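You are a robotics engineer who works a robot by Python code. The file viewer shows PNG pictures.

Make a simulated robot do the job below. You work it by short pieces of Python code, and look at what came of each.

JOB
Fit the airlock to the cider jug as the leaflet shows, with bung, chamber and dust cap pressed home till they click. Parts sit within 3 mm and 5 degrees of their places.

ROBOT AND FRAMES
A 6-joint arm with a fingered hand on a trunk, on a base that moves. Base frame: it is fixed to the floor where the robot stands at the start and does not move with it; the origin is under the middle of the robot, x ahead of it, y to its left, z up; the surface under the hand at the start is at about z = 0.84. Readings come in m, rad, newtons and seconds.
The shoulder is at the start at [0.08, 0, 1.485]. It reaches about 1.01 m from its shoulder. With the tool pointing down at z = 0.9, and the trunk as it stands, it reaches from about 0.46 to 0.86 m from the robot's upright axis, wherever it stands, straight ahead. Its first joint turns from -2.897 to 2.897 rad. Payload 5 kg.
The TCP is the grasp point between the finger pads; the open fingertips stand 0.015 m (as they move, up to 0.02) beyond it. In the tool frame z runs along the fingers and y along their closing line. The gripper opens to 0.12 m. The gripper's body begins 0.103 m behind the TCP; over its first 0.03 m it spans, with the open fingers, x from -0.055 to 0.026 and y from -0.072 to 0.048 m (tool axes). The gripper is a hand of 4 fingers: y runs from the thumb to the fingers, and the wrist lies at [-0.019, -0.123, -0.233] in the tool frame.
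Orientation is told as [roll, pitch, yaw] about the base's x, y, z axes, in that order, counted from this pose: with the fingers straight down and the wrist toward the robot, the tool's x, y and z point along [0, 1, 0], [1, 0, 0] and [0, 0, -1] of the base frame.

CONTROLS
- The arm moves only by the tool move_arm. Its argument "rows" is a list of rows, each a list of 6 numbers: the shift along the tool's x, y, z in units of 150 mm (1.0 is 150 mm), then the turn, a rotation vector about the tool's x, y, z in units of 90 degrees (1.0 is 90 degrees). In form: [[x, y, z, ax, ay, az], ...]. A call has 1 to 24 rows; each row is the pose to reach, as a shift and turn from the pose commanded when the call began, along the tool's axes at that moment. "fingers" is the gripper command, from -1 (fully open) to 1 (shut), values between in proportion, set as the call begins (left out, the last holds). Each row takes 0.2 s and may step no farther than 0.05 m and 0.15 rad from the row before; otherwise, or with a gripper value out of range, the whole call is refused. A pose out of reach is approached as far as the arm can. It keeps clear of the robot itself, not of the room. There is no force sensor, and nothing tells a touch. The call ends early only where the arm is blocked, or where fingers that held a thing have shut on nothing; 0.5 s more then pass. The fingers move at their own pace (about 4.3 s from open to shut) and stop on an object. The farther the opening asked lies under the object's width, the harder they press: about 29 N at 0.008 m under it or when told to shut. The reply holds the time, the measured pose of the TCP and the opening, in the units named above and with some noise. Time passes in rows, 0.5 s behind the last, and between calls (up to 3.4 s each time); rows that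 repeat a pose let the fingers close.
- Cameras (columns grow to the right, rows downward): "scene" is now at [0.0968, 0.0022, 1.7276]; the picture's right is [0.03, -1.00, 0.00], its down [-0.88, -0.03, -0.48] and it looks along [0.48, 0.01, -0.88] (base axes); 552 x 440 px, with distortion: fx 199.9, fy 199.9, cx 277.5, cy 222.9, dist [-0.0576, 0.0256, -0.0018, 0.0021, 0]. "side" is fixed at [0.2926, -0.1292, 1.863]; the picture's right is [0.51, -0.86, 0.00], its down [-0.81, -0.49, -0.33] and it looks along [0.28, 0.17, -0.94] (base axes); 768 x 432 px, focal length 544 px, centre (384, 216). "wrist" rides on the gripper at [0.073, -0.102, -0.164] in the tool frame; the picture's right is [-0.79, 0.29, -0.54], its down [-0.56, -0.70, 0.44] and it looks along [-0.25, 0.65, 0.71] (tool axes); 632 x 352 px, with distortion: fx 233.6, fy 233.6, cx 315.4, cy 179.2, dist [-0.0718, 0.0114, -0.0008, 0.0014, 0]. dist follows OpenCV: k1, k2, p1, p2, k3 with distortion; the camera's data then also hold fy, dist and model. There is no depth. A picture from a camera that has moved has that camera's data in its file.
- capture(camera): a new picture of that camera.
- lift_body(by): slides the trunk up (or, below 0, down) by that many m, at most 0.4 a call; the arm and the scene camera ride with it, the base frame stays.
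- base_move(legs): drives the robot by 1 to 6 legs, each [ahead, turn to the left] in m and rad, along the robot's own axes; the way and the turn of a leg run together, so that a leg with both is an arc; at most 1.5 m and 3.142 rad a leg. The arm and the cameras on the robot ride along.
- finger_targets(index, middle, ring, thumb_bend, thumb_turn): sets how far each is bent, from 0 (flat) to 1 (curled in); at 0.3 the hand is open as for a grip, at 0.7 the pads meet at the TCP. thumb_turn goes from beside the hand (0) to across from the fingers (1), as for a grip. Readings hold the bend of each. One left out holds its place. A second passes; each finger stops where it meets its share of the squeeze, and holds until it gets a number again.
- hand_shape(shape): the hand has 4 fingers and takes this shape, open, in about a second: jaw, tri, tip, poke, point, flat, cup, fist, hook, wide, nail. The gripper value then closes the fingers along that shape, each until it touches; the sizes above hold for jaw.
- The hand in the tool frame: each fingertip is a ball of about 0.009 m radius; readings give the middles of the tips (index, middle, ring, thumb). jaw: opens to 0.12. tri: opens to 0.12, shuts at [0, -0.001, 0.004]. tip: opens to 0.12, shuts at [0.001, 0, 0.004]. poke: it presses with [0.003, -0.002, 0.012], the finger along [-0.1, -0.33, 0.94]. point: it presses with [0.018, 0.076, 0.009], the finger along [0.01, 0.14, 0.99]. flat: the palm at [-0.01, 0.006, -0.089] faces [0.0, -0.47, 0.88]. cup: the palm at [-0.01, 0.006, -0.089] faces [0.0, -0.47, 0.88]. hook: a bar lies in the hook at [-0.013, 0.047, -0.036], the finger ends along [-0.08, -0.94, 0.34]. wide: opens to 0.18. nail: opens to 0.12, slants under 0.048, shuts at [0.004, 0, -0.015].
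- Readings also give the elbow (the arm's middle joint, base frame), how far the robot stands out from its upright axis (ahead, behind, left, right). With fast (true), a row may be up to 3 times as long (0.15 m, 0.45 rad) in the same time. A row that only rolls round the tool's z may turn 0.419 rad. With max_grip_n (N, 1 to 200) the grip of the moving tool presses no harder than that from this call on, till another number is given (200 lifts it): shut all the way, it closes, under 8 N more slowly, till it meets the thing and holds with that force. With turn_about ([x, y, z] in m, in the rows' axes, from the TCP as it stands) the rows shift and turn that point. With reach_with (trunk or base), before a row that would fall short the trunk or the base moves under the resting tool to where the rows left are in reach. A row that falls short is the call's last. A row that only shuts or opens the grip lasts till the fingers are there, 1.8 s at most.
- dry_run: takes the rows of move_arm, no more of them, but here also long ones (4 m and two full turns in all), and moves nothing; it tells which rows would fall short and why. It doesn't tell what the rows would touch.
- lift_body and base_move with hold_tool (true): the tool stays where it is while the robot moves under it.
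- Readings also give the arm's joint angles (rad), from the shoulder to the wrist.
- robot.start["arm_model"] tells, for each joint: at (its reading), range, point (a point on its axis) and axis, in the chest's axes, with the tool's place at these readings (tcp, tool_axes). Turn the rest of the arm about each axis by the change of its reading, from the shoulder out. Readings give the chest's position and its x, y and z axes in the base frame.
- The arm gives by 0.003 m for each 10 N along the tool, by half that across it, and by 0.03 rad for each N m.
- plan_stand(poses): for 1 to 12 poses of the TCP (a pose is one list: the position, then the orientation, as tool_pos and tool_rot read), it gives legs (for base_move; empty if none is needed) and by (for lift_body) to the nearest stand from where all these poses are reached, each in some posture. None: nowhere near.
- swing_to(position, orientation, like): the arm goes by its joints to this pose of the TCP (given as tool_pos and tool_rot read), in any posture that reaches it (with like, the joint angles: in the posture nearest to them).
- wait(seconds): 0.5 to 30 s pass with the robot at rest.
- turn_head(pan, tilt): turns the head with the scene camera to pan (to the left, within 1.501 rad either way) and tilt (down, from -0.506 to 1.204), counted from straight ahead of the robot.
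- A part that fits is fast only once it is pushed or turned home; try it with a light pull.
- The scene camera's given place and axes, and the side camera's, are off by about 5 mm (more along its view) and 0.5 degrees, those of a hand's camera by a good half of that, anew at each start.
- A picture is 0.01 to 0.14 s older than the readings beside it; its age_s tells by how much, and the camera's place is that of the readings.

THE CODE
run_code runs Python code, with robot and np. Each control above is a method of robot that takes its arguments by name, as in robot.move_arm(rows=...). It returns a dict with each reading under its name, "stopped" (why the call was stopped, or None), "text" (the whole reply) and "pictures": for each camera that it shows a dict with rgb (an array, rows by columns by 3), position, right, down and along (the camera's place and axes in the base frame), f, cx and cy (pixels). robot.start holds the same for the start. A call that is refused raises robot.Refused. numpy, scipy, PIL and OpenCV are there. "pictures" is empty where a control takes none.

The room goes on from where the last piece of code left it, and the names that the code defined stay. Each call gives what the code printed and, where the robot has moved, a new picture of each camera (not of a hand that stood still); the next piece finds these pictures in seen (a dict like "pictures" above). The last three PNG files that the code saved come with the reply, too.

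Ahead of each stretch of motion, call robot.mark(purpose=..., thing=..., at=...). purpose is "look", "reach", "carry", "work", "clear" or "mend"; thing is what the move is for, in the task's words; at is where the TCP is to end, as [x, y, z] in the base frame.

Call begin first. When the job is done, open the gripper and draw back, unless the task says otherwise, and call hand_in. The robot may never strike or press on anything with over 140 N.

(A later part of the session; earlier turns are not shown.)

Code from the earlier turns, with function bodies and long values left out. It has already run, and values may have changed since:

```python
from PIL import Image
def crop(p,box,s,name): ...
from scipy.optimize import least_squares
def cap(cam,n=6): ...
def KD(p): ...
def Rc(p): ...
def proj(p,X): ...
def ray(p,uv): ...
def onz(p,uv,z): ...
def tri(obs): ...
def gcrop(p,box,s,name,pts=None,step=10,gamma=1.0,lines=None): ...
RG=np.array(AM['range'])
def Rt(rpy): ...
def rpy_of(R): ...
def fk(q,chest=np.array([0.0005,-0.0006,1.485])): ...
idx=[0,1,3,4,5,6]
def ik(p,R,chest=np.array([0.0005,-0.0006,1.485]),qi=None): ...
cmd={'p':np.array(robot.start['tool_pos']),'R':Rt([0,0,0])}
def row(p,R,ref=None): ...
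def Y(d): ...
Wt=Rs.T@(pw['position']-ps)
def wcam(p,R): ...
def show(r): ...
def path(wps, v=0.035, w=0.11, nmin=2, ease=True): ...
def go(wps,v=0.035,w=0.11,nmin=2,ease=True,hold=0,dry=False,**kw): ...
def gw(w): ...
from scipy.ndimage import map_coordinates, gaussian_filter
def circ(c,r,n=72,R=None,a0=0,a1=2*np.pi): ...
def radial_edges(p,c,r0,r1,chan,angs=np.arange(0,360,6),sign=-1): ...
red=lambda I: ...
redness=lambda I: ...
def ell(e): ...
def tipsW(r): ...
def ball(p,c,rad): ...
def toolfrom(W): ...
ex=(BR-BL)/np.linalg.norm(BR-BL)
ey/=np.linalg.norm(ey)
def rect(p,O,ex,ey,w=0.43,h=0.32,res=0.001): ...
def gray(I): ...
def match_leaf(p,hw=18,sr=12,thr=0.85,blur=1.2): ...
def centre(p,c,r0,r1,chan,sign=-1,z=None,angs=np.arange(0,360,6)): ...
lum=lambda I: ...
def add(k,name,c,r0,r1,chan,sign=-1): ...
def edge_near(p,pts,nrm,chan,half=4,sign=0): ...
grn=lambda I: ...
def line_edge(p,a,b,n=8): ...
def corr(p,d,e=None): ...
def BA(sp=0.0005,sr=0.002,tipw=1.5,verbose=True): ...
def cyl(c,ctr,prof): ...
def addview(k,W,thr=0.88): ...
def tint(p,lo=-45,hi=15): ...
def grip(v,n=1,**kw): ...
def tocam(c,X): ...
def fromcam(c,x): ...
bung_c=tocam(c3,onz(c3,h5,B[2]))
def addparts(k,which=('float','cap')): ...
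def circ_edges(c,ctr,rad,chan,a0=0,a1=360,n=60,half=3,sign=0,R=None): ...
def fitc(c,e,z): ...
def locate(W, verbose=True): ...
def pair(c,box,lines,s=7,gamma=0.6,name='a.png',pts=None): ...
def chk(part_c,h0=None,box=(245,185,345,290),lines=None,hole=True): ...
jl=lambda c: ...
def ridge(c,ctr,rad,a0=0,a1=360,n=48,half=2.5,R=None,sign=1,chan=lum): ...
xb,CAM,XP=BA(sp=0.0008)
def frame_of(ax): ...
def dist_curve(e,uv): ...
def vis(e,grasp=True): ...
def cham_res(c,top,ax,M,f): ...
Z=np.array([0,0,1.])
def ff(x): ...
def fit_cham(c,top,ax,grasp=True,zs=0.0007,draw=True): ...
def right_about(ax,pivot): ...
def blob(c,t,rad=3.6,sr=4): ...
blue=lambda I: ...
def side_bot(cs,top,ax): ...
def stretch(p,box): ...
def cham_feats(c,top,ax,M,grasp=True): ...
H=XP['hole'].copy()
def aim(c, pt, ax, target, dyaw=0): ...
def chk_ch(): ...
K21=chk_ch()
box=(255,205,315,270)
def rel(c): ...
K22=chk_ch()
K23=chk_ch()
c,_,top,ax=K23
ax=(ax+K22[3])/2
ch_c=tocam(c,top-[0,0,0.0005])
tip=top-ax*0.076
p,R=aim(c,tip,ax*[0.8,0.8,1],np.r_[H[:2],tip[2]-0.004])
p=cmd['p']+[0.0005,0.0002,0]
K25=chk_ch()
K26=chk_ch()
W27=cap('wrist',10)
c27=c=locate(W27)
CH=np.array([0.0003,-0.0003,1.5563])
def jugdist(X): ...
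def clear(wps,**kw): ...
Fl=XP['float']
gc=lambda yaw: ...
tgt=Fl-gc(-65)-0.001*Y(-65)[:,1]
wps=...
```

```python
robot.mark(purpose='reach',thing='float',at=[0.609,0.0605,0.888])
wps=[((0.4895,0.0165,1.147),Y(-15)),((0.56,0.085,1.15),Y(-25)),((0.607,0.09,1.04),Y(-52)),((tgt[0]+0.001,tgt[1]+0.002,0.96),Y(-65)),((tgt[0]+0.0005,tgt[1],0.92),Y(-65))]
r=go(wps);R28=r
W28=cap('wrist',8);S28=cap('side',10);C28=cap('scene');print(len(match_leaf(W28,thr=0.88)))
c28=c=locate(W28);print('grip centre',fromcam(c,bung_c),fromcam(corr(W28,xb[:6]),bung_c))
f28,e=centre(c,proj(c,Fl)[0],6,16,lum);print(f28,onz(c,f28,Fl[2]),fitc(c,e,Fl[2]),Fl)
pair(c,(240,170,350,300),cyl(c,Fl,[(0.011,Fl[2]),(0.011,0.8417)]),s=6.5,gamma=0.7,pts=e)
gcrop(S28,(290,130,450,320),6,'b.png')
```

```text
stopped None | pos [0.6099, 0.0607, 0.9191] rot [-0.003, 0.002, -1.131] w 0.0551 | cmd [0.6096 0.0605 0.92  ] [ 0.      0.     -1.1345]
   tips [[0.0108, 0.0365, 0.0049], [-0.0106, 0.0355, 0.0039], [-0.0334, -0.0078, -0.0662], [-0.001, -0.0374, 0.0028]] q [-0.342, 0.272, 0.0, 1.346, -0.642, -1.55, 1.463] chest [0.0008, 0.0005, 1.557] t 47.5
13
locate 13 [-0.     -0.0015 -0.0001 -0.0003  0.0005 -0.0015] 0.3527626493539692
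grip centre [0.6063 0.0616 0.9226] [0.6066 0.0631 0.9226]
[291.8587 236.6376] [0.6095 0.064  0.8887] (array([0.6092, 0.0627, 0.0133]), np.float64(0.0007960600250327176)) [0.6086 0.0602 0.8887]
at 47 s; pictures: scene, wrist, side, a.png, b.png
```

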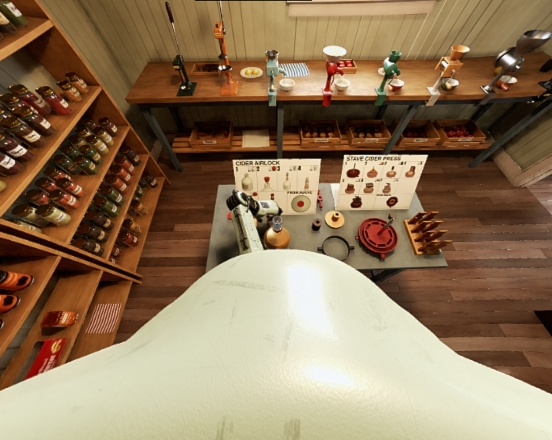

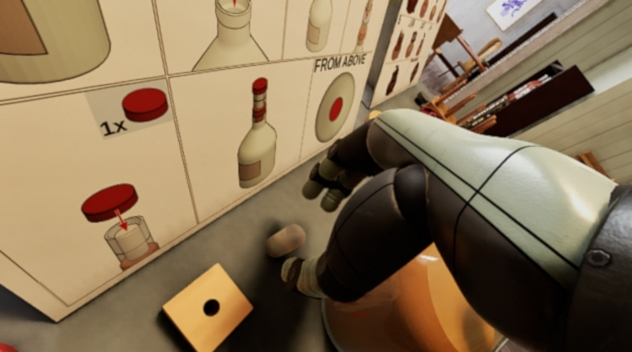

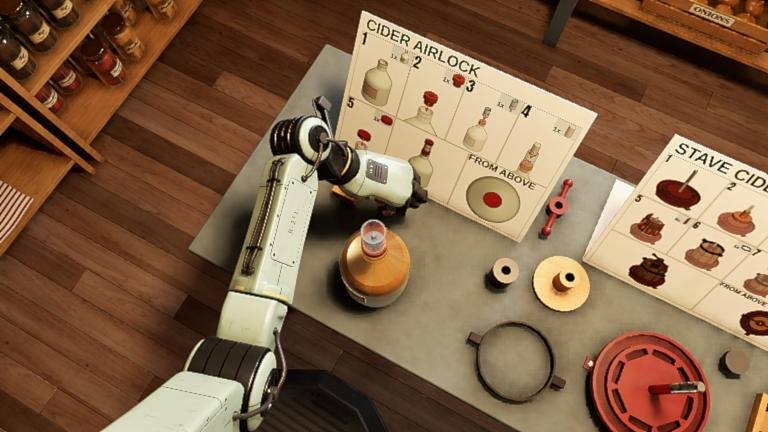

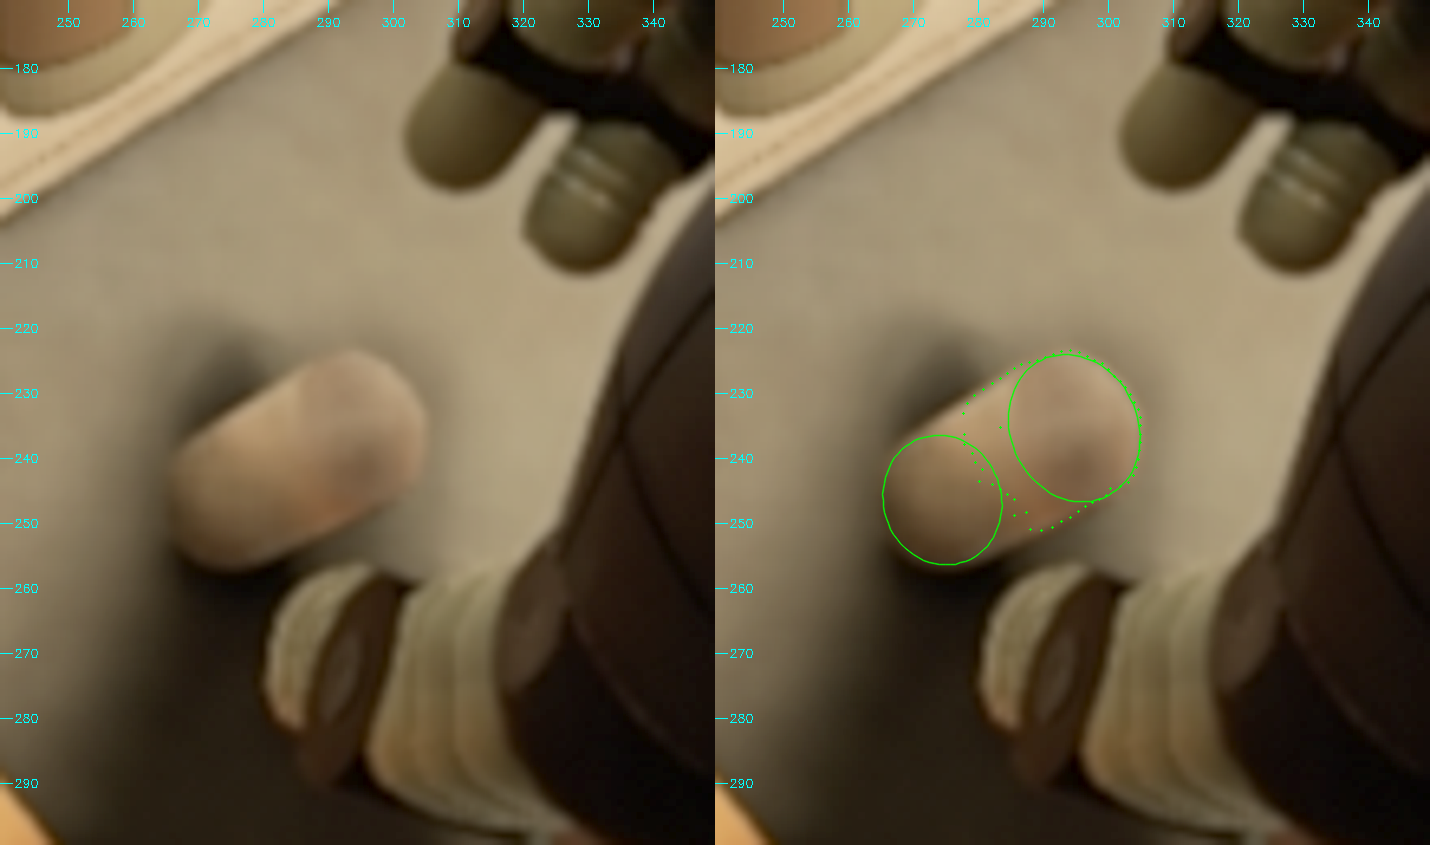

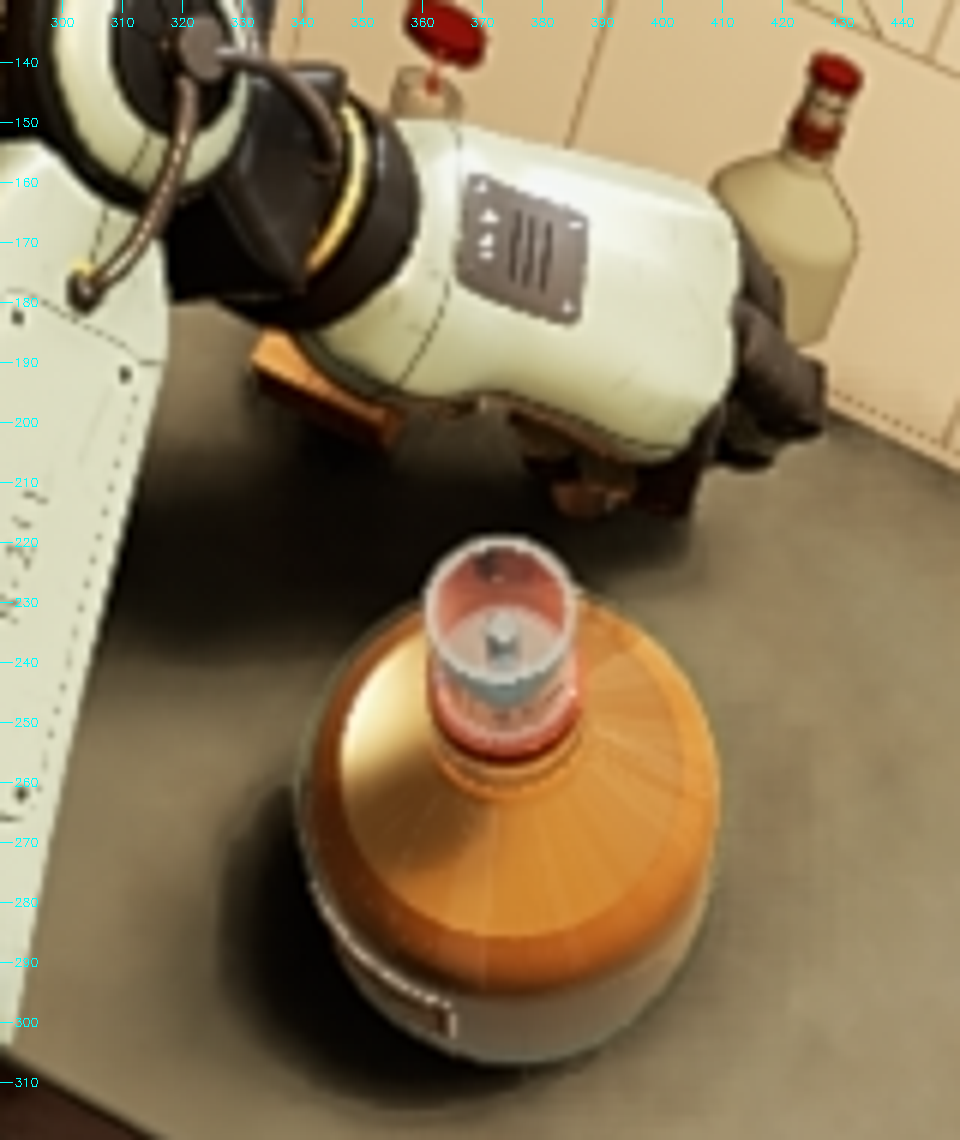

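```python
cs=corr(S28,xb[6:12]);er=ridge(cs,[0.4855,0.0113,1.1172],0.017,chan=blue);print('rim from side',fitc(cs,er,1.1172))
p=cmd['p']+[0.0019,-0.0005,0]
r=go([(np.r_[p[:2],0.91],Y(-65)),(np.r_[p[:2],0.888],Y(-65))],v=0.012,fingers=gw(0.04));R29=r
W29=cap('wrist',10);c29=c=locate(W29);print('grip centre',fromcam(c,bung_c))
pair(c,(260,175,360,285),cyl(c,Fl,[(0.0115,Fl[2]),(0.0115,0.8417)]),s=7,gamma=0.6)
```

```text
rim from side (array([0.4856, 0.0115, 0.0169]), np.float64(0.00010582594397828653))
stopped None | pos [0.6117, 0.06, 0.8881] rot [0.0, 0.001, -1.137] w 0.0379 | cmd [0.6115 0.06   0.888 ] [ 0.      0.     -1.1345]
   tips [[0.0109, 0.0271, 0.0042], [-0.0107, 0.0271, 0.0052], [-0.0327, -0.0094, -0.0653], [0.0002, -0.0269, 0.004]] q [-0.34, 0.29, 0.0, 1.225, -0.648, -1.471, 1.529] chest [0.0006, 0.0005, 1.557] t 48.7
locate 11 [ 0.0005 -0.002  -0.001   0.0017  0.0009 -0.0015] 0.5208134388350033
grip centre [0.6086 0.0609 0.8902]
at 49 s; pictures: scene, wrist, side, a.png
```

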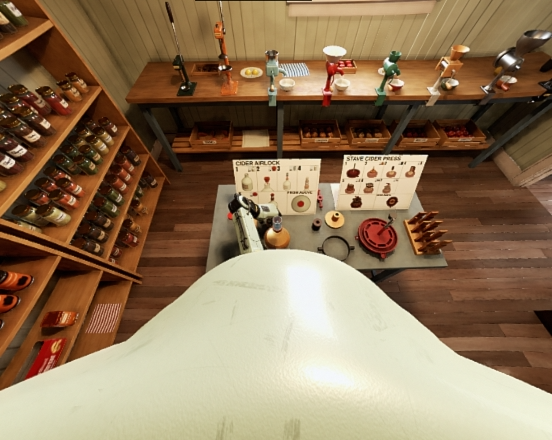

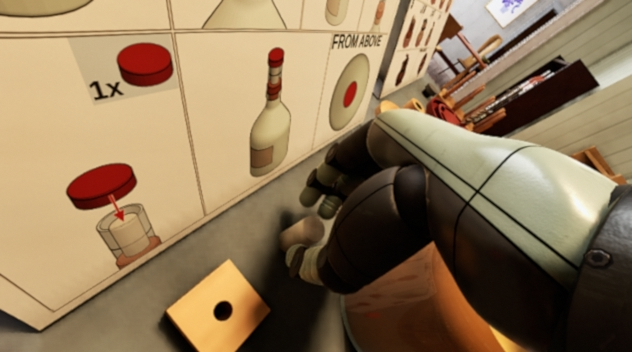

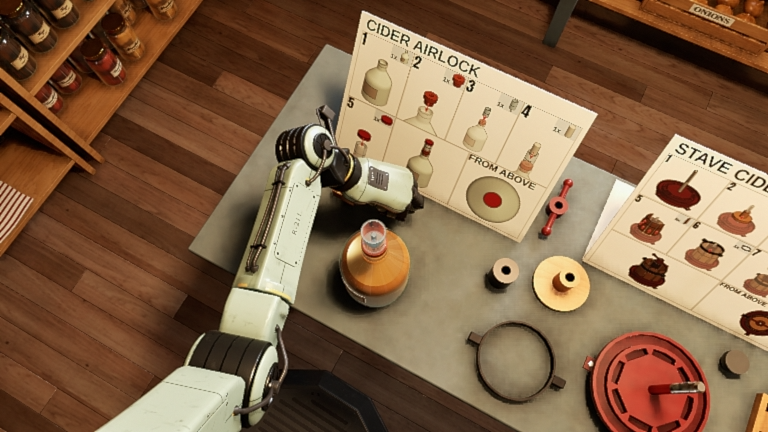

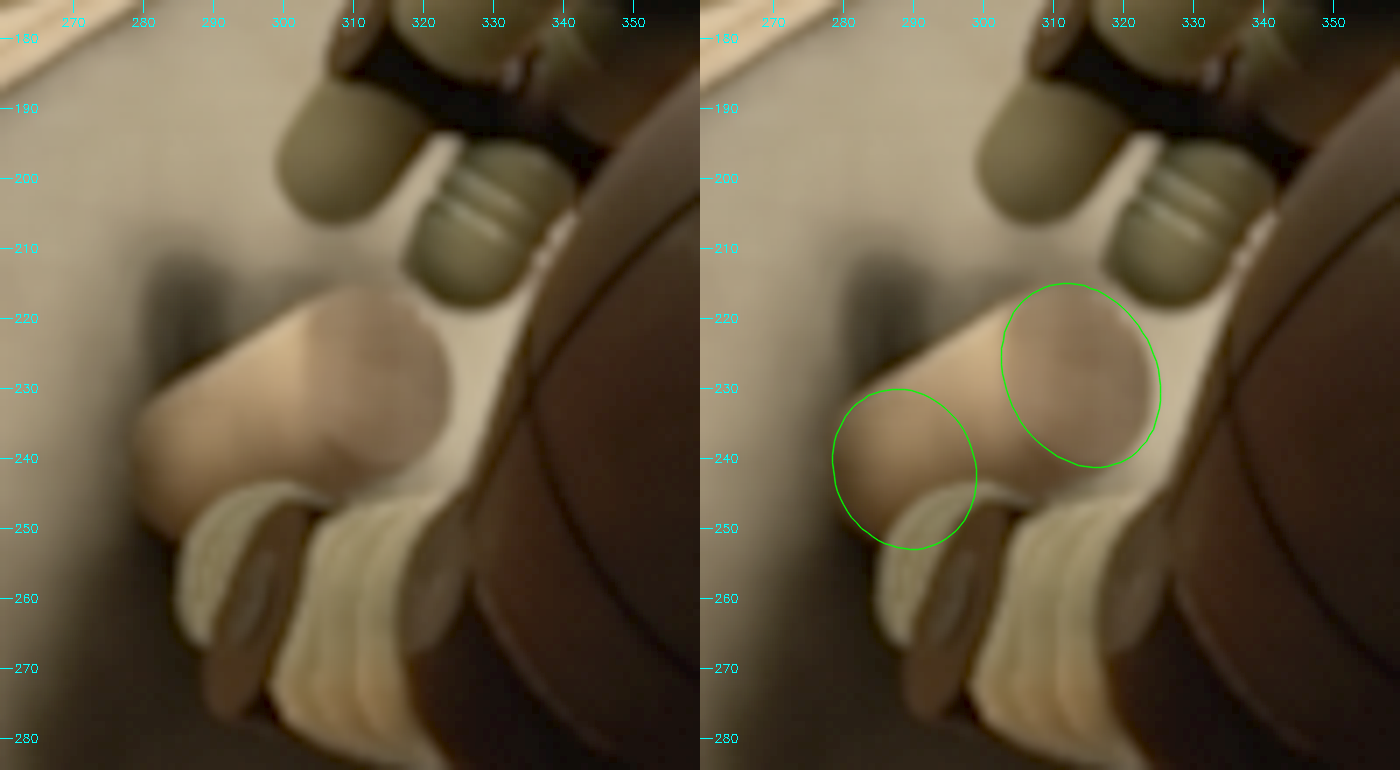

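```python
r=grip(1.0,max_grip_n=6);R30=r
W30=cap('wrist',10);c30=c=locate(W30)
pair(c,(260,175,360,285),cyl(c,Fl,[(0.0115,Fl[2]),(0.0115,0.8417)]),s=7,gamma=0.6)
```

```text
stopped None | pos [0.6113, 0.0599, 0.8883] rot [0.0, 0.001, -1.137] w 0.0121 | cmd [0.6115 0.06   0.888 ] [ 0.      0.     -1.1345]
   tips [[0.011, 0.0127, 0.005], [-0.0108, 0.0164, 0.0058], [-0.0327, -0.0078, -0.07], [0.0008, -0.0186, 0.0038]] q [-0.34, 0.29, 0.0, 1.227, -0.648, -1.473, 1.529] chest [0.0003, 0.0004, 1.557] t 50.4
locate 11 [ 0.0006 -0.0019 -0.0006  0.002   0.0009 -0.0018] 0.5290095643465739
at 50 s; pictures: scene, wrist, side, a.png
```

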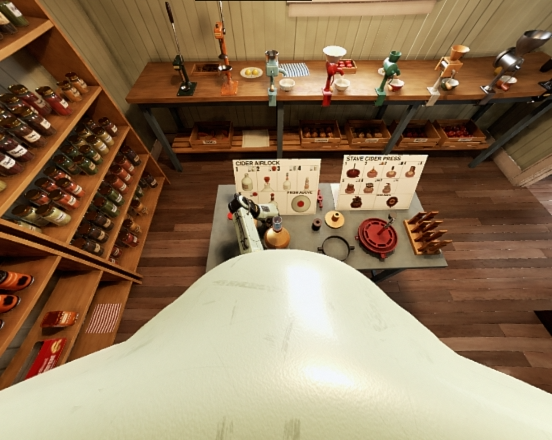

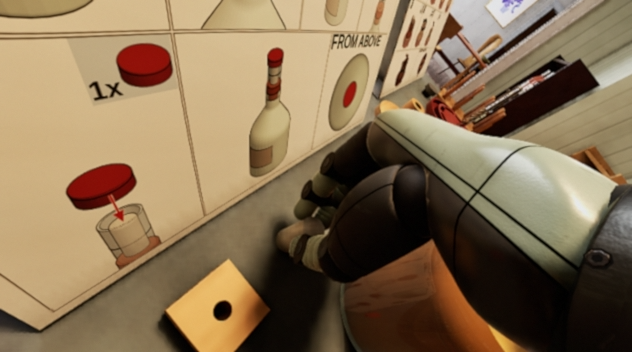

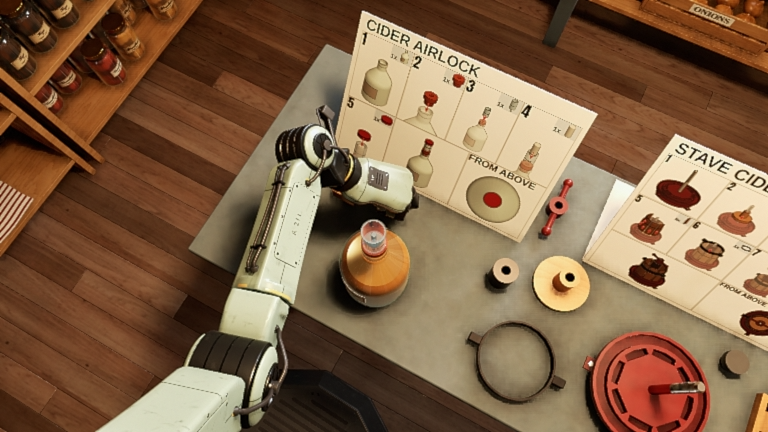

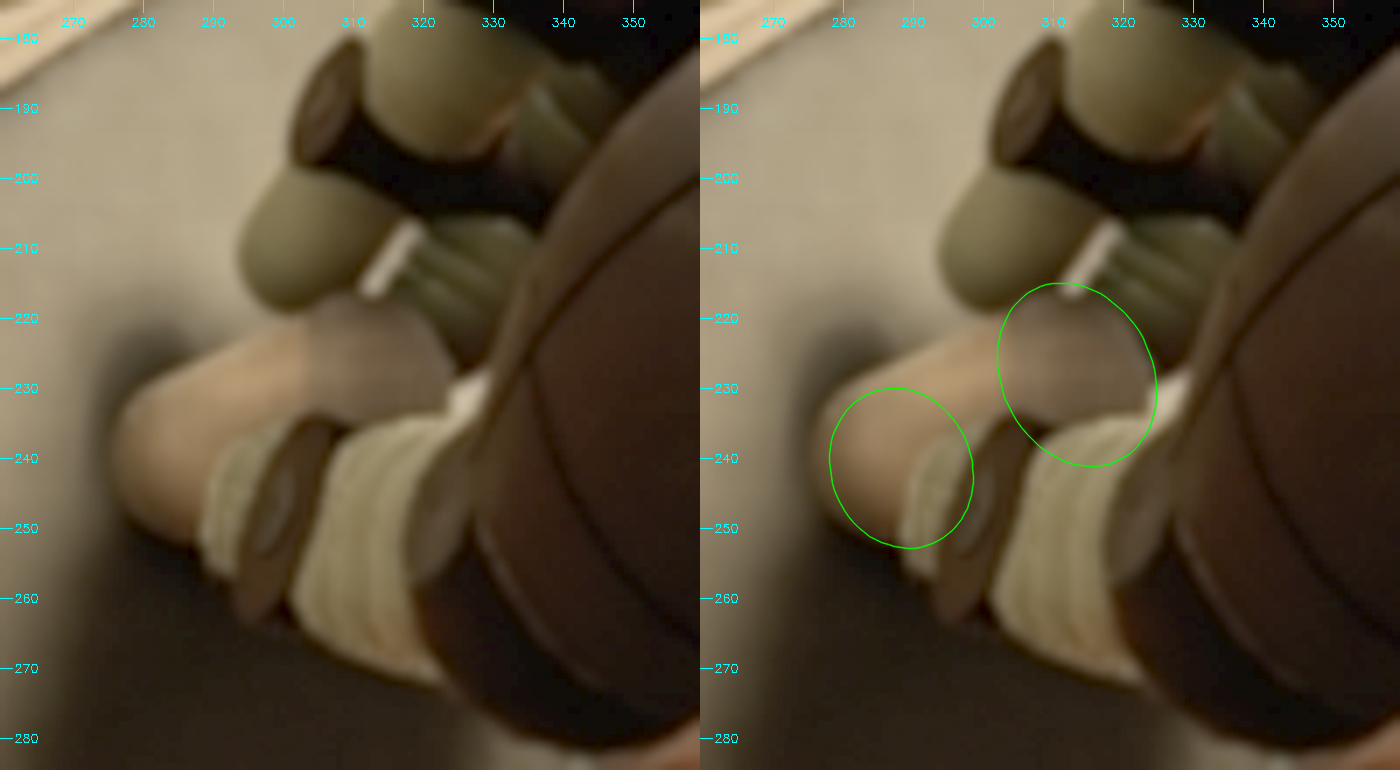

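```python
robot.mark(purpose='carry',thing='float',at=[0.487,0.012,1.135])
r=go([(cmd['p']+[0,0,0.04],Y(-65))],v=0.012);R31=r
W31=cap('wrist',10);S31=cap('side',10);c31=c=locate(W31)
ft=fromcam(c,tocam(c29,Fl))
pair(c,(260,175,360,285),cyl(c,ft,[(0.0115,ft[2]),(0.0115,ft[2]-0.047)]),s=7,gamma=0.6)
cs=corr(S31,xb[6:12])
pair(cs,(365,180,415,225),cyl(cs,ft,[(0.0115,ft[2]-0.047)]),s=14,gamma=0.5,name='b.png')
```

```text
stopped None | pos [0.6116, 0.0602, 0.9278] rot [0.002, 0.001, -1.137] w 0.0121 | cmd [0.6115 0.06   0.928 ] [ 0.      0.     -1.1345]
   tips [[0.0107, 0.0117, 0.0047], [-0.0112, 0.0149, 0.0065], [-0.033, -0.0065, -0.0746], [0.0008, -0.0186, 0.0038]] q [-0.34, 0.278, 0.0, 1.363, -0.642, -1.571, 1.456] chest [0.0004, 0.0004, 1.557] t 51.8
locate 13 [-0.0011 -0.0015 -0.0008  0.0008  0.0014 -0.0008] 0.30907153562362477
at 52 s; pictures: scene, wrist, side, a.png, b.png
```

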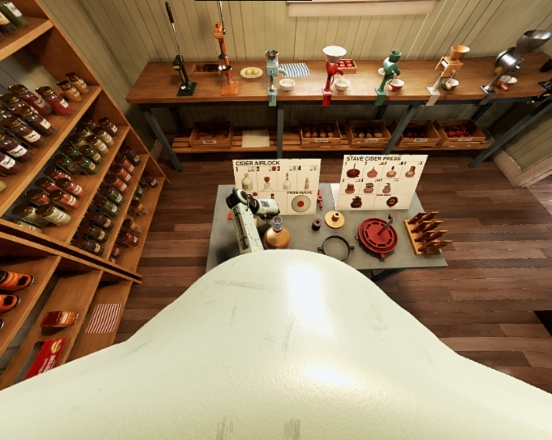

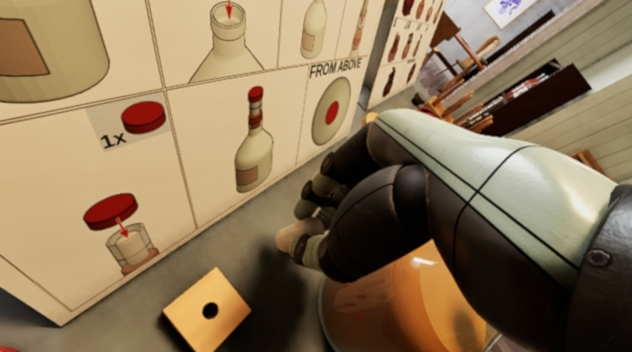

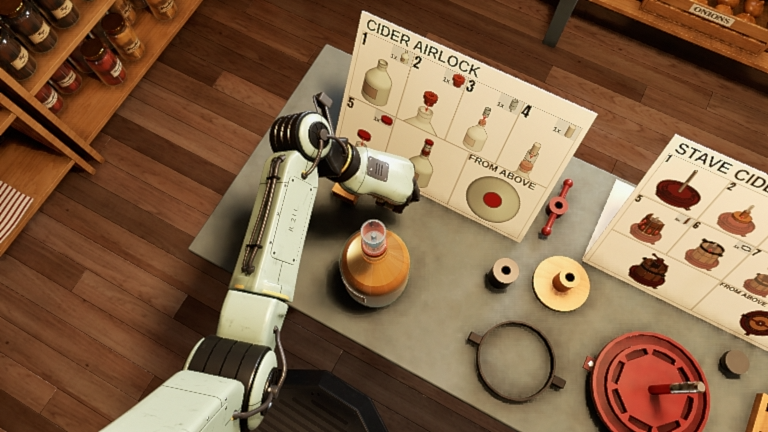

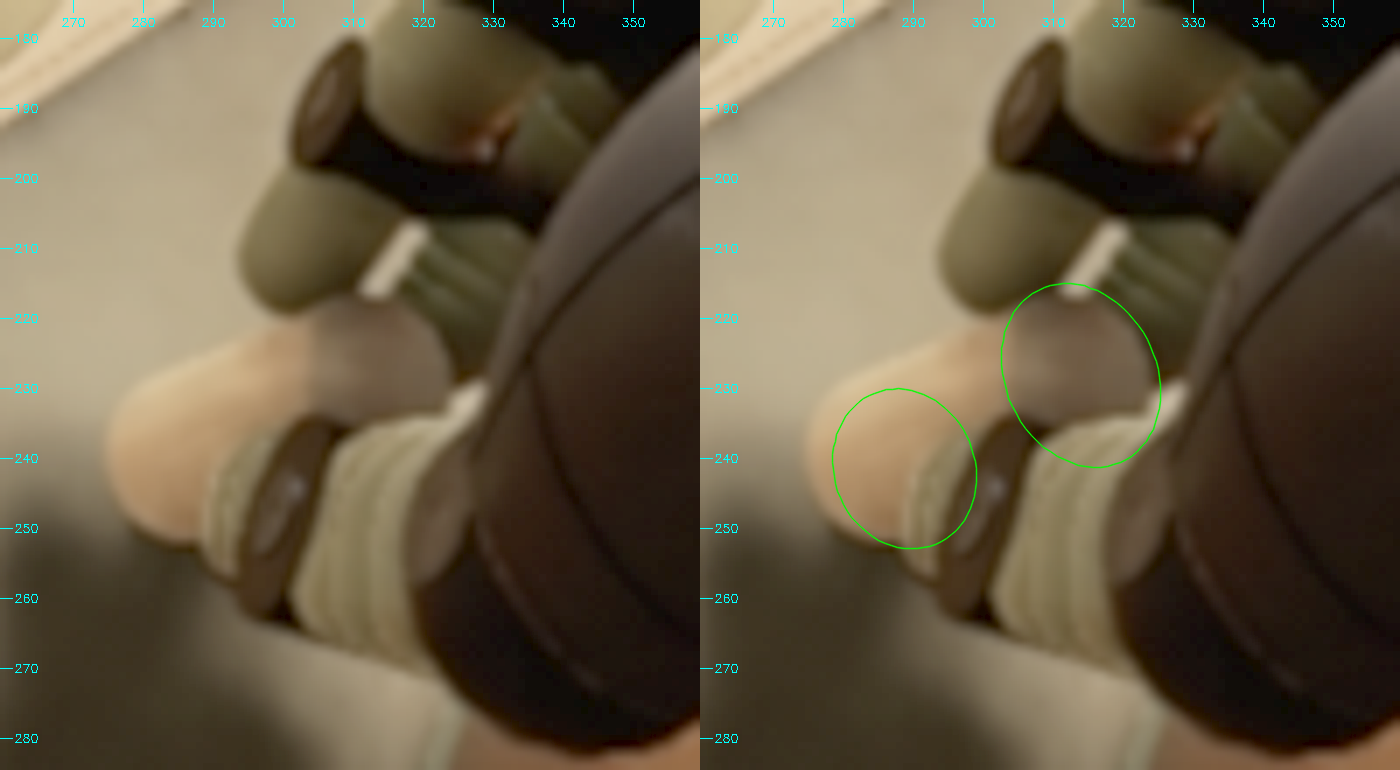

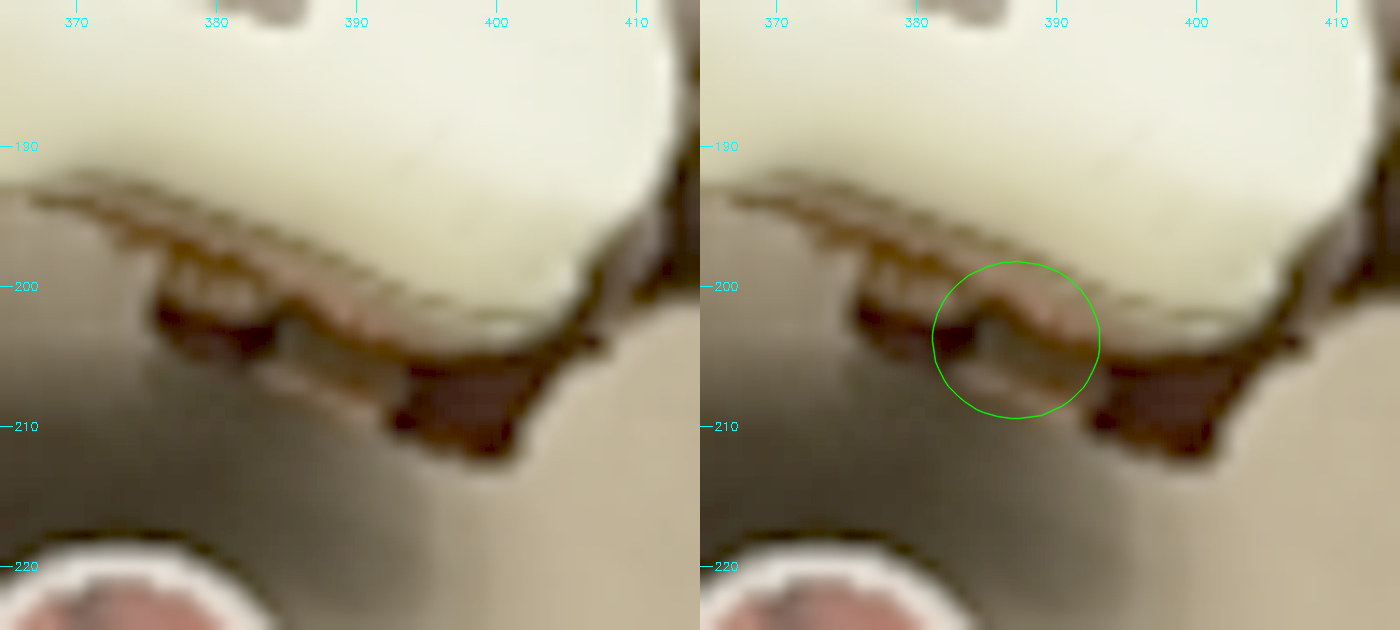

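```python
from scipy.spatial import ConvexHull
FL=0.047;FR=0.0113
def sil(c,top,ax,L=FL,r_=FR):
    R=frame_of(ax);uv=proj(c,np.r_[circ(top,r_,R=R),circ(top-R[:,2]*L,r_,R=R)]);h=uv[ConvexHull(uv).vertices];return np.r_[h,h[:1]]
def resample(h,n=90):
    s=np.r_[0,np.cumsum(np.linalg.norm(np.diff(h,axis=0),axis=1))];t=np.linspace(0,s[-1],n,endpoint=False)
    q=np.c_[np.interp(t,s,h[:,0]),np.interp(t,s,h[:,1])];d=np.roll(q,-1,0)-np.roll(q,1,0);d/=np.linalg.norm(d,axis=1)[:,None];return q,np.c_[d[:,1],-d[:,0]]
def coledge(c,q,nr,half=2.5):
    rr=np.arange(-half,half+.01,0.1);I=np.sqrt(c['rgbf']);out=[];st=[]
    for a,b in zip(q,nr):
        g=np.sqrt(sum(np.gradient(gaussian_filter(map_coordinates(I[...,k],[a[1]+rr*b[1],a[0]+rr*b[0]],order=3).astype(float),3,mode='nearest'))**2 for k in range(3)))
        i=np.argmax(g);out.append(a+b*rr[i]);st.append(g[i]*10)
    return np.array(out),np.array(st)
def fit_float(c,top,ax,draw=True,free=False):
    z0=top[2]
    for it in range(3):
        q,nr=resample(sil(c,top,ax));ok=~((q[:,0]>285)&(q[:,1]>231)) if not free else ~((q[:,0]>282)&(q[:,0]<308)&(q[:,1]>240))
        e,st=coledge(c,q[ok],nr[ok]);e=e[st>0.25]
        s=least_squares(lambda x:dist_curve(e,sil(c,np.r_[x[:2],z0],[x[2],x[3],1])),np.r_[top[:2],ax[:2]/ax[2]],loss='cauchy',f_scale=0.4,x_scale=[.001,.001,.02,.02])
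        top=np.r_[s.x[:2],z0];ax=np.r_[s.x[2:],1];ax/=np.linalg.norm(ax)
    print('top',top,'axis',ax,'tilt',np.degrees(np.arccos(ax[2])).round(1),'bottom',top-ax*FL,'res',np.median(np.abs(s.fun)).round(2))
    if draw: pair(c,(245,190,345,285),[sil(c,top,ax)]+cyl(c,CT,[(0.017,CT[2])]),s=7,gamma=0.6,pts=e)
    return top,ax
CT=np.array([0.4855,0.0114,1.1172])
fit_float(c29,Fl,Z,False,True)
b=onz(c31,(284.8,240.2),ft[2]-0.0467);t=onz(c31,(313.3,229.7),ft[2]+0.0005)
top31,ax31=fit_float(c31,t,(t-b)/np.linalg.norm(t-b))
fl_c=tocam(c31,top31);flax_c=Rc(c31)@ax31
p,R=aim(c31,top31,ax31,CT+[0,0,FL+0.012],dyaw=55);print(p,rpy_of(R))
Ry=lambda d:aim(c31,top31,ax31,top31,dyaw=d)[1]
wps=[((0.607,0.075,1.04),Ry(15)),((0.575,0.06,1.16),Ry(42)),((0.52,0.03,1.186),Ry(54)),(p,R)]
clear(wps);go(wps,dry=True)
```

```text
top [0.609  0.0609 0.8887] axis [-0.024  -0.0019  0.9997] tilt 1.4 bottom [0.6102 0.061  0.8417] res 0.24
top [0.6073 0.0608 0.9296] axis [-0.0985 -0.0621  0.9932] tilt 6.7 bottom [0.6119 0.0637 0.8829] res 0.19
[0.4886 0.0142 1.1743] [-0.1158 -0.0146 -0.1737]
[0.6114 0.0635 0.9448] yaw -63 margin 0.40 forearm 0.059 hand 0.035 fingers 0.054 leaflet 0.059
[0.6109 0.0676 0.9663] yaw -60 margin 0.36 forearm 0.069 hand 0.048 fingers 0.055 leaflet 0.069
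[0.61   0.0714 0.9911] yaw -57 margin 0.32 forearm 0.081 hand 0.058 fingers 0.062 leaflet 0.081
[0.6085 0.0742 1.018 ] yaw -53 margin 0.27 forearm 0.093 hand 0.059 fingers 0.073 leaflet 0.094
[0.6066 0.075  1.0456] yaw -49 margin 0.23 forearm 0.105 hand 0.057 fingers 0.084 leaflet 0.108
[0.6031 0.0739 1.0746] yaw -43 margin 0.22 forearm 0.117 hand 0.050 fingers 0.081 leaflet 0.124
[0.5975 0.0712 1.1038] yaw -37 margin 0.20 forearm 0.128 hand 0.051 fingers 0.070 leaflet 0.143
[0.5897 0.0673 1.1305] yaw -31 margin 0.17 forearm 0.139 hand 0.065 fingers 0.057 leaflet 0.162
[0.5801 0.0625 1.1521] yaw -26 margin 0.15 forearm 0.148 hand 0.082 fingers 0.046 leaflet 0.181
[0.5663 0.0554 1.1682] yaw -20 margin 0.13 forearm 0.157 hand 0.097 fingers 0.041 leaflet 0.201
[0.5422 0.042  1.1812] yaw -15 margin 0.10 forearm 0.170 hand 0.110 fingers 0.046 leaflet 0.229
[0.5195 0.0297 1.186 ] yaw -11 margin 0.08 forearm 0.184 hand 0.111 fingers 0.049 leaflet 0.251
[0.5021 0.0209 1.1818] yaw -10 margin 0.09 forearm 0.194 hand 0.104 fingers 0.044 leaflet 0.264
[0.4886 0.0142 1.1743] yaw -10 margin 0.10 forearm 0.203 hand 0.095 fingers 0.038 leaflet 0.272
14 every row is in reach
fingertips at the last pose, as now bent (base frame): [[0.502, 0.023, 1.168], [0.501, -0.001, 1.17], [0.476, -0.008, 1.251], [0.47, 0.018, 1.17]]
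at 52 s; pictures: scene, wrist, side, a.png
```

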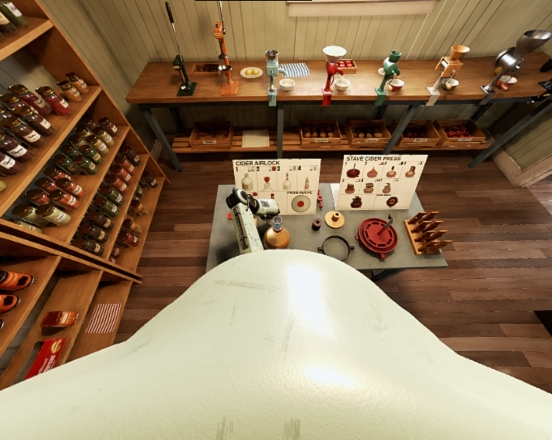

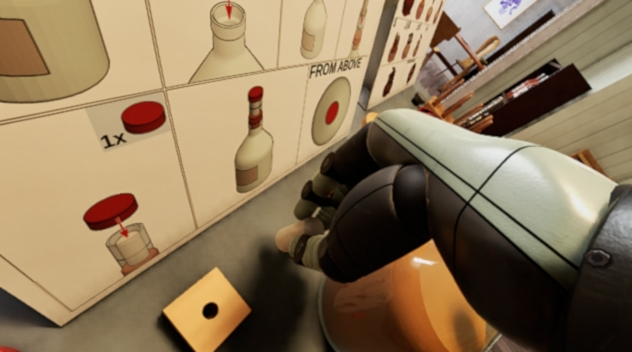

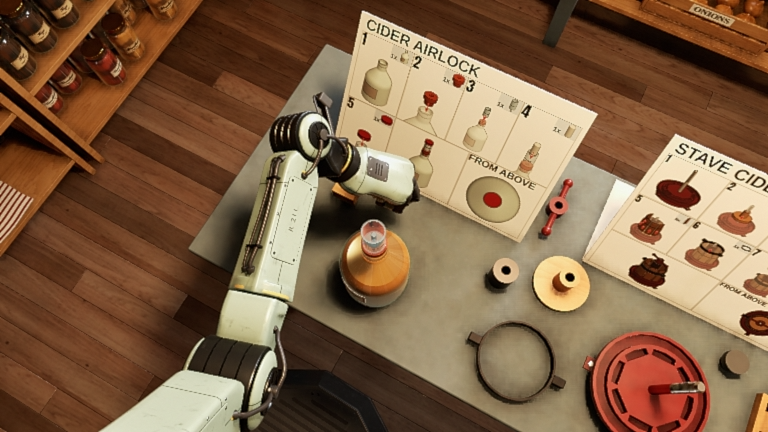

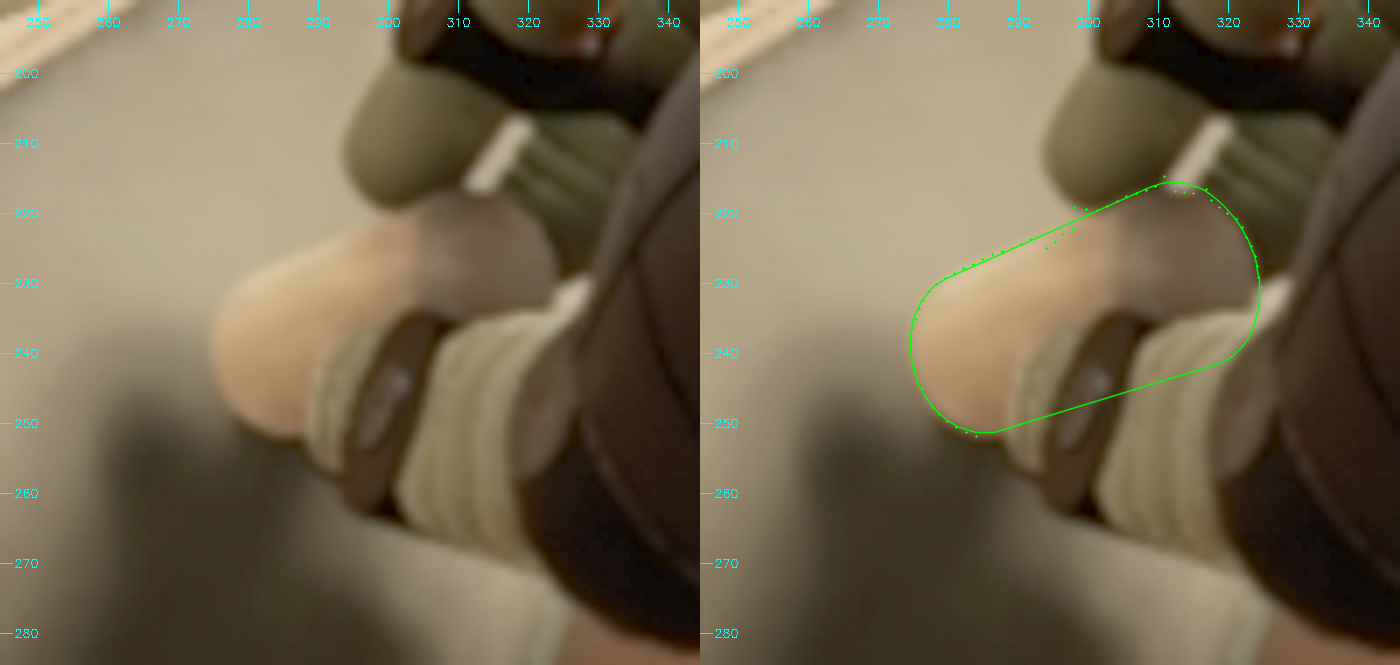

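```python
ax31b=ax31+[0.015,0.002,0];ax31b/=np.linalg.norm(ax31b)
p,R=aim(c31,top31,ax31b,CT+[0,0,FL+0.011],dyaw=55)
Ry=lambda d:aim(c31,top31,ax31b,top31,dyaw=d)[1]
wps=[((0.607,0.075,1.04),Ry(15)),((0.575,0.06,1.16),Ry(42)),((0.52,0.03,1.184),Ry(54)),(p,R)]
r=go(wps,v=0.03);R32=r
W32=cap('wrist',10);S32=cap('side',10);c32=c=locate(W32)
top32,ax32=fit_float(c,fromcam(c,fl_c),Rc(c).T@flax_c);print('rigid',fromcam(c,fl_c),Rc(c).T@flax_c)
cs=corr(S32,xb[6:12])
pair(cs,(348,205,398,260),[sil(cs,top32,ax32)],s=13,gamma=0.7,name='b.png')
```

```text
stopped None | pos [0.4882, 0.0145, 1.1722] rot [-0.103, -0.016, -0.175] w 0.0118 | cmd [0.4886 0.0142 1.1733] [-0.1014 -0.0192 -0.1736]
   tips [[0.0111, 0.0124, 0.0037], [-0.0118, 0.0154, 0.0048], [-0.0331, -0.0049, -0.0774], [0.0005, -0.0182, 0.0046]] q [-0.143, 0.045, 0.0, 2.471, -0.29, -1.887, 0.105] chest [0.0008, 0.0005, 1.557] t 55.4
locate 23 [-0.0013 -0.0005  0.0011 -0.0017 -0.0015 -0.0019] 0.09733868530446868
top [0.4856 0.0121 1.1774] axis [-0.      0.0229  0.9997] tilt 1.3 bottom [0.4856 0.011  1.1304] res 0.34
rigid [0.4859 0.0126 1.1774] [-0.0057 -0.0113  0.9999]
at 55 s; pictures: scene, wrist, side, a.png, b.png
```

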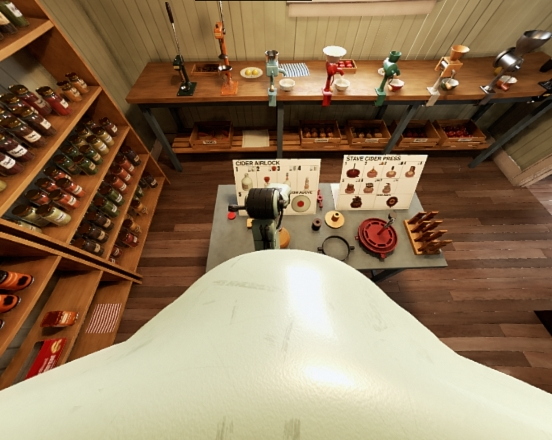

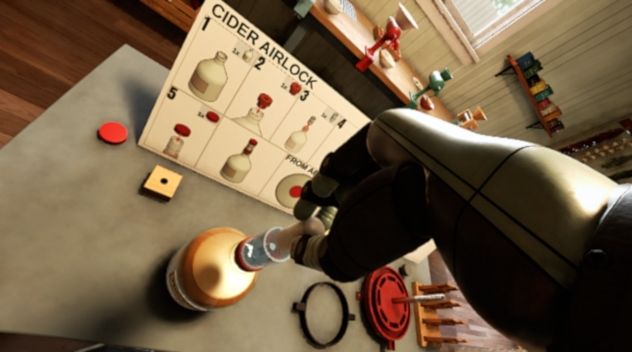

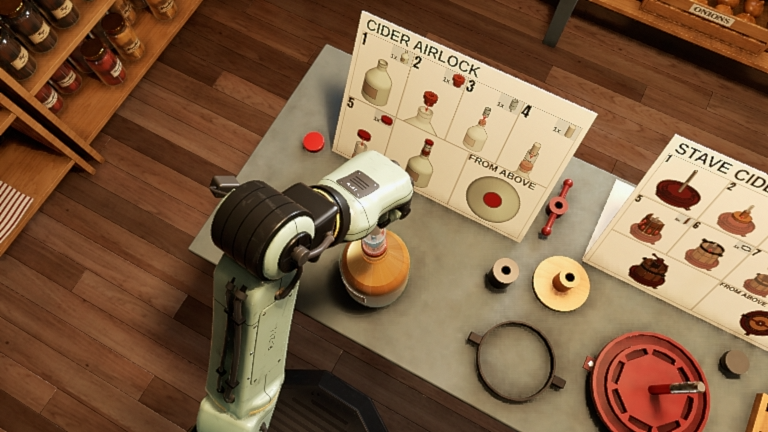

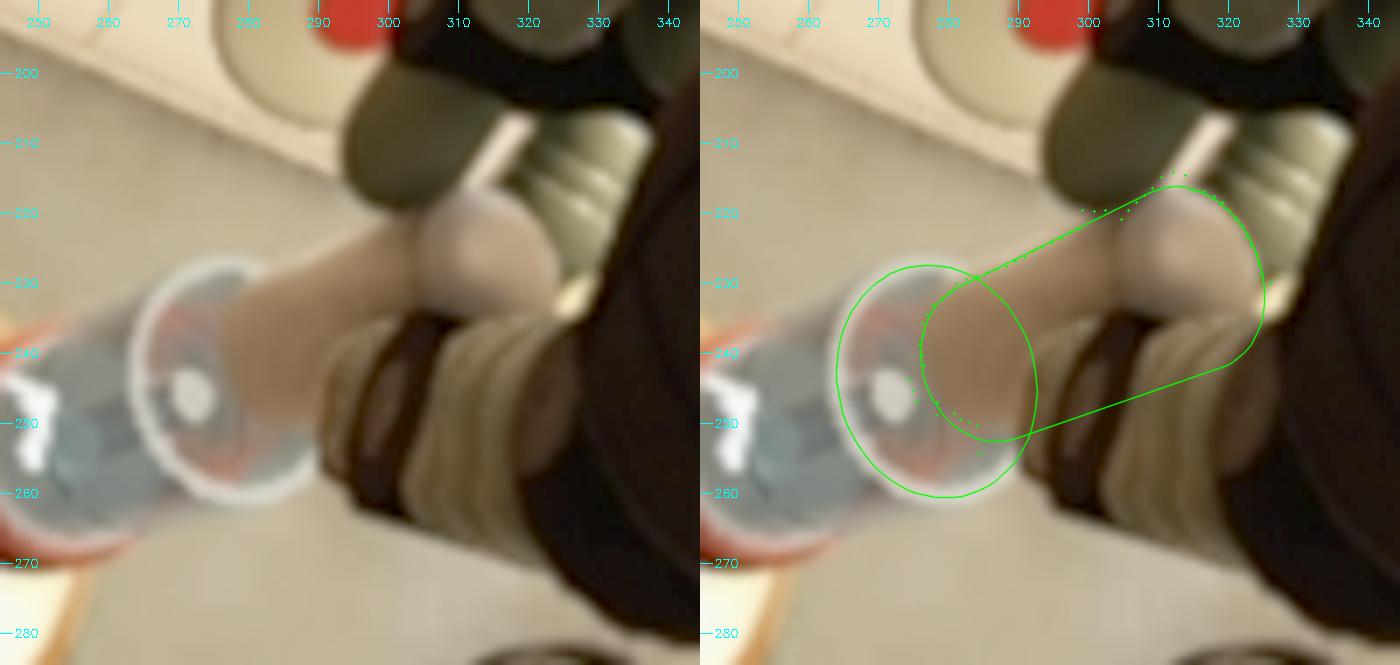

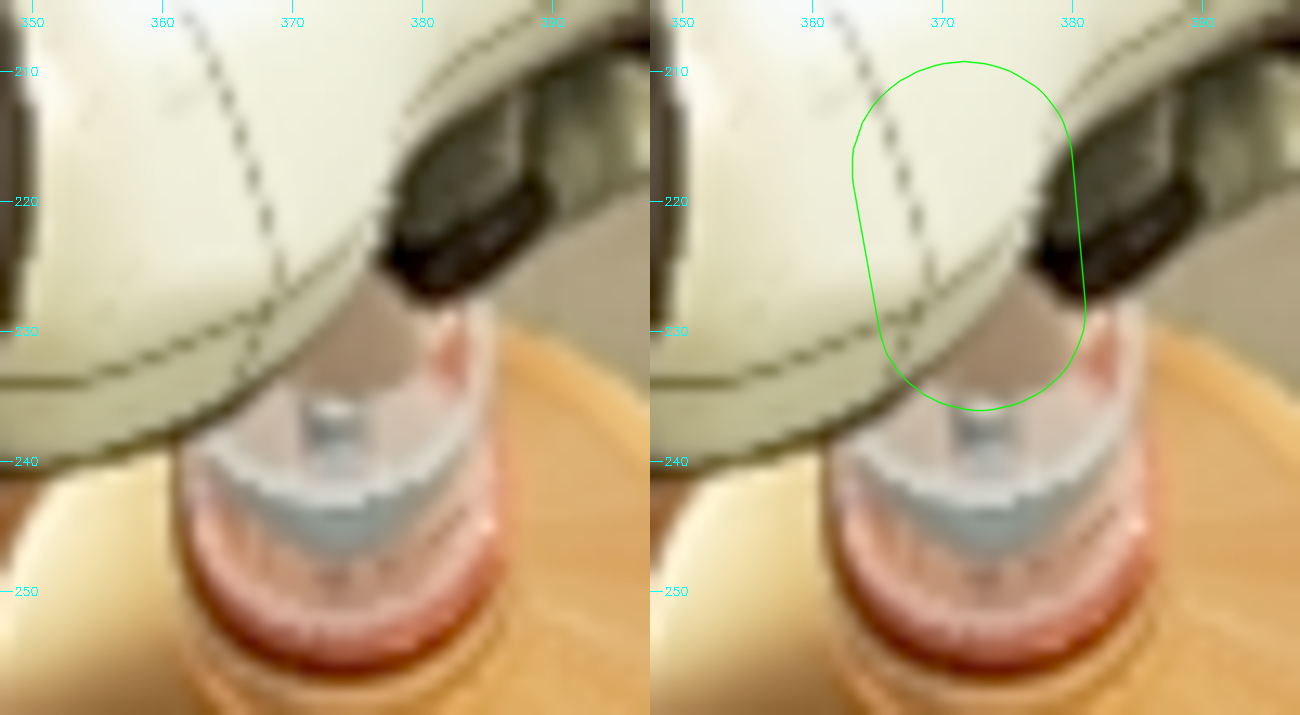

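```python
p=cmd['p']+[-0.0003,-0.0006,0]
r=go([(np.r_[p[:2],1.165],cmd['R']),(np.r_[p[:2],1.1335],cmd['R'])],v=0.007);R33=r
W33=cap('wrist',10);S33=cap('side',8);c33=c=locate(W33)
top33,ax33=fit_float(c,fromcam(c,tocam(c32,top32)),Rc(c).T@Rc(c32)@ax32)
cs=corr(S33,xb[6:12])
pair(cs,(348,205,398,260),[sil(cs,top33,ax33)],s=13,gamma=0.7,name='b.png')
```

```text
stopped None | pos [0.4875, 0.0142, 1.1335] rot [-0.105, -0.016, -0.175] w 0.0115 | cmd [0.4883 0.0136 1.1335] [-0.1014 -0.0192 -0.1736]
   tips [[0.0121, 0.012, 0.005], [-0.0111, 0.0148, 0.0052], [-0.0331, -0.0049, -0.0774], [0.0003, -0.0195, 0.0037]] q [-0.141, -0.04, 0.0, 2.41, -0.279, -1.745, 0.147] chest [0.0004, 0.0004, 1.557] t 57.3
locate 20 [ 0.0012 -0.0004 -0.0003 -0.003  -0.0013 -0.0005] 0.07063516776224332
top [0.4854 0.0119 1.1374] axis [-0.0199  0.0521  0.9984] tilt 3.2 bottom [0.4863 0.0094 1.0904] res 0.3
at 57 s; pictures: scene, wrist, side, a.png, b.png
```

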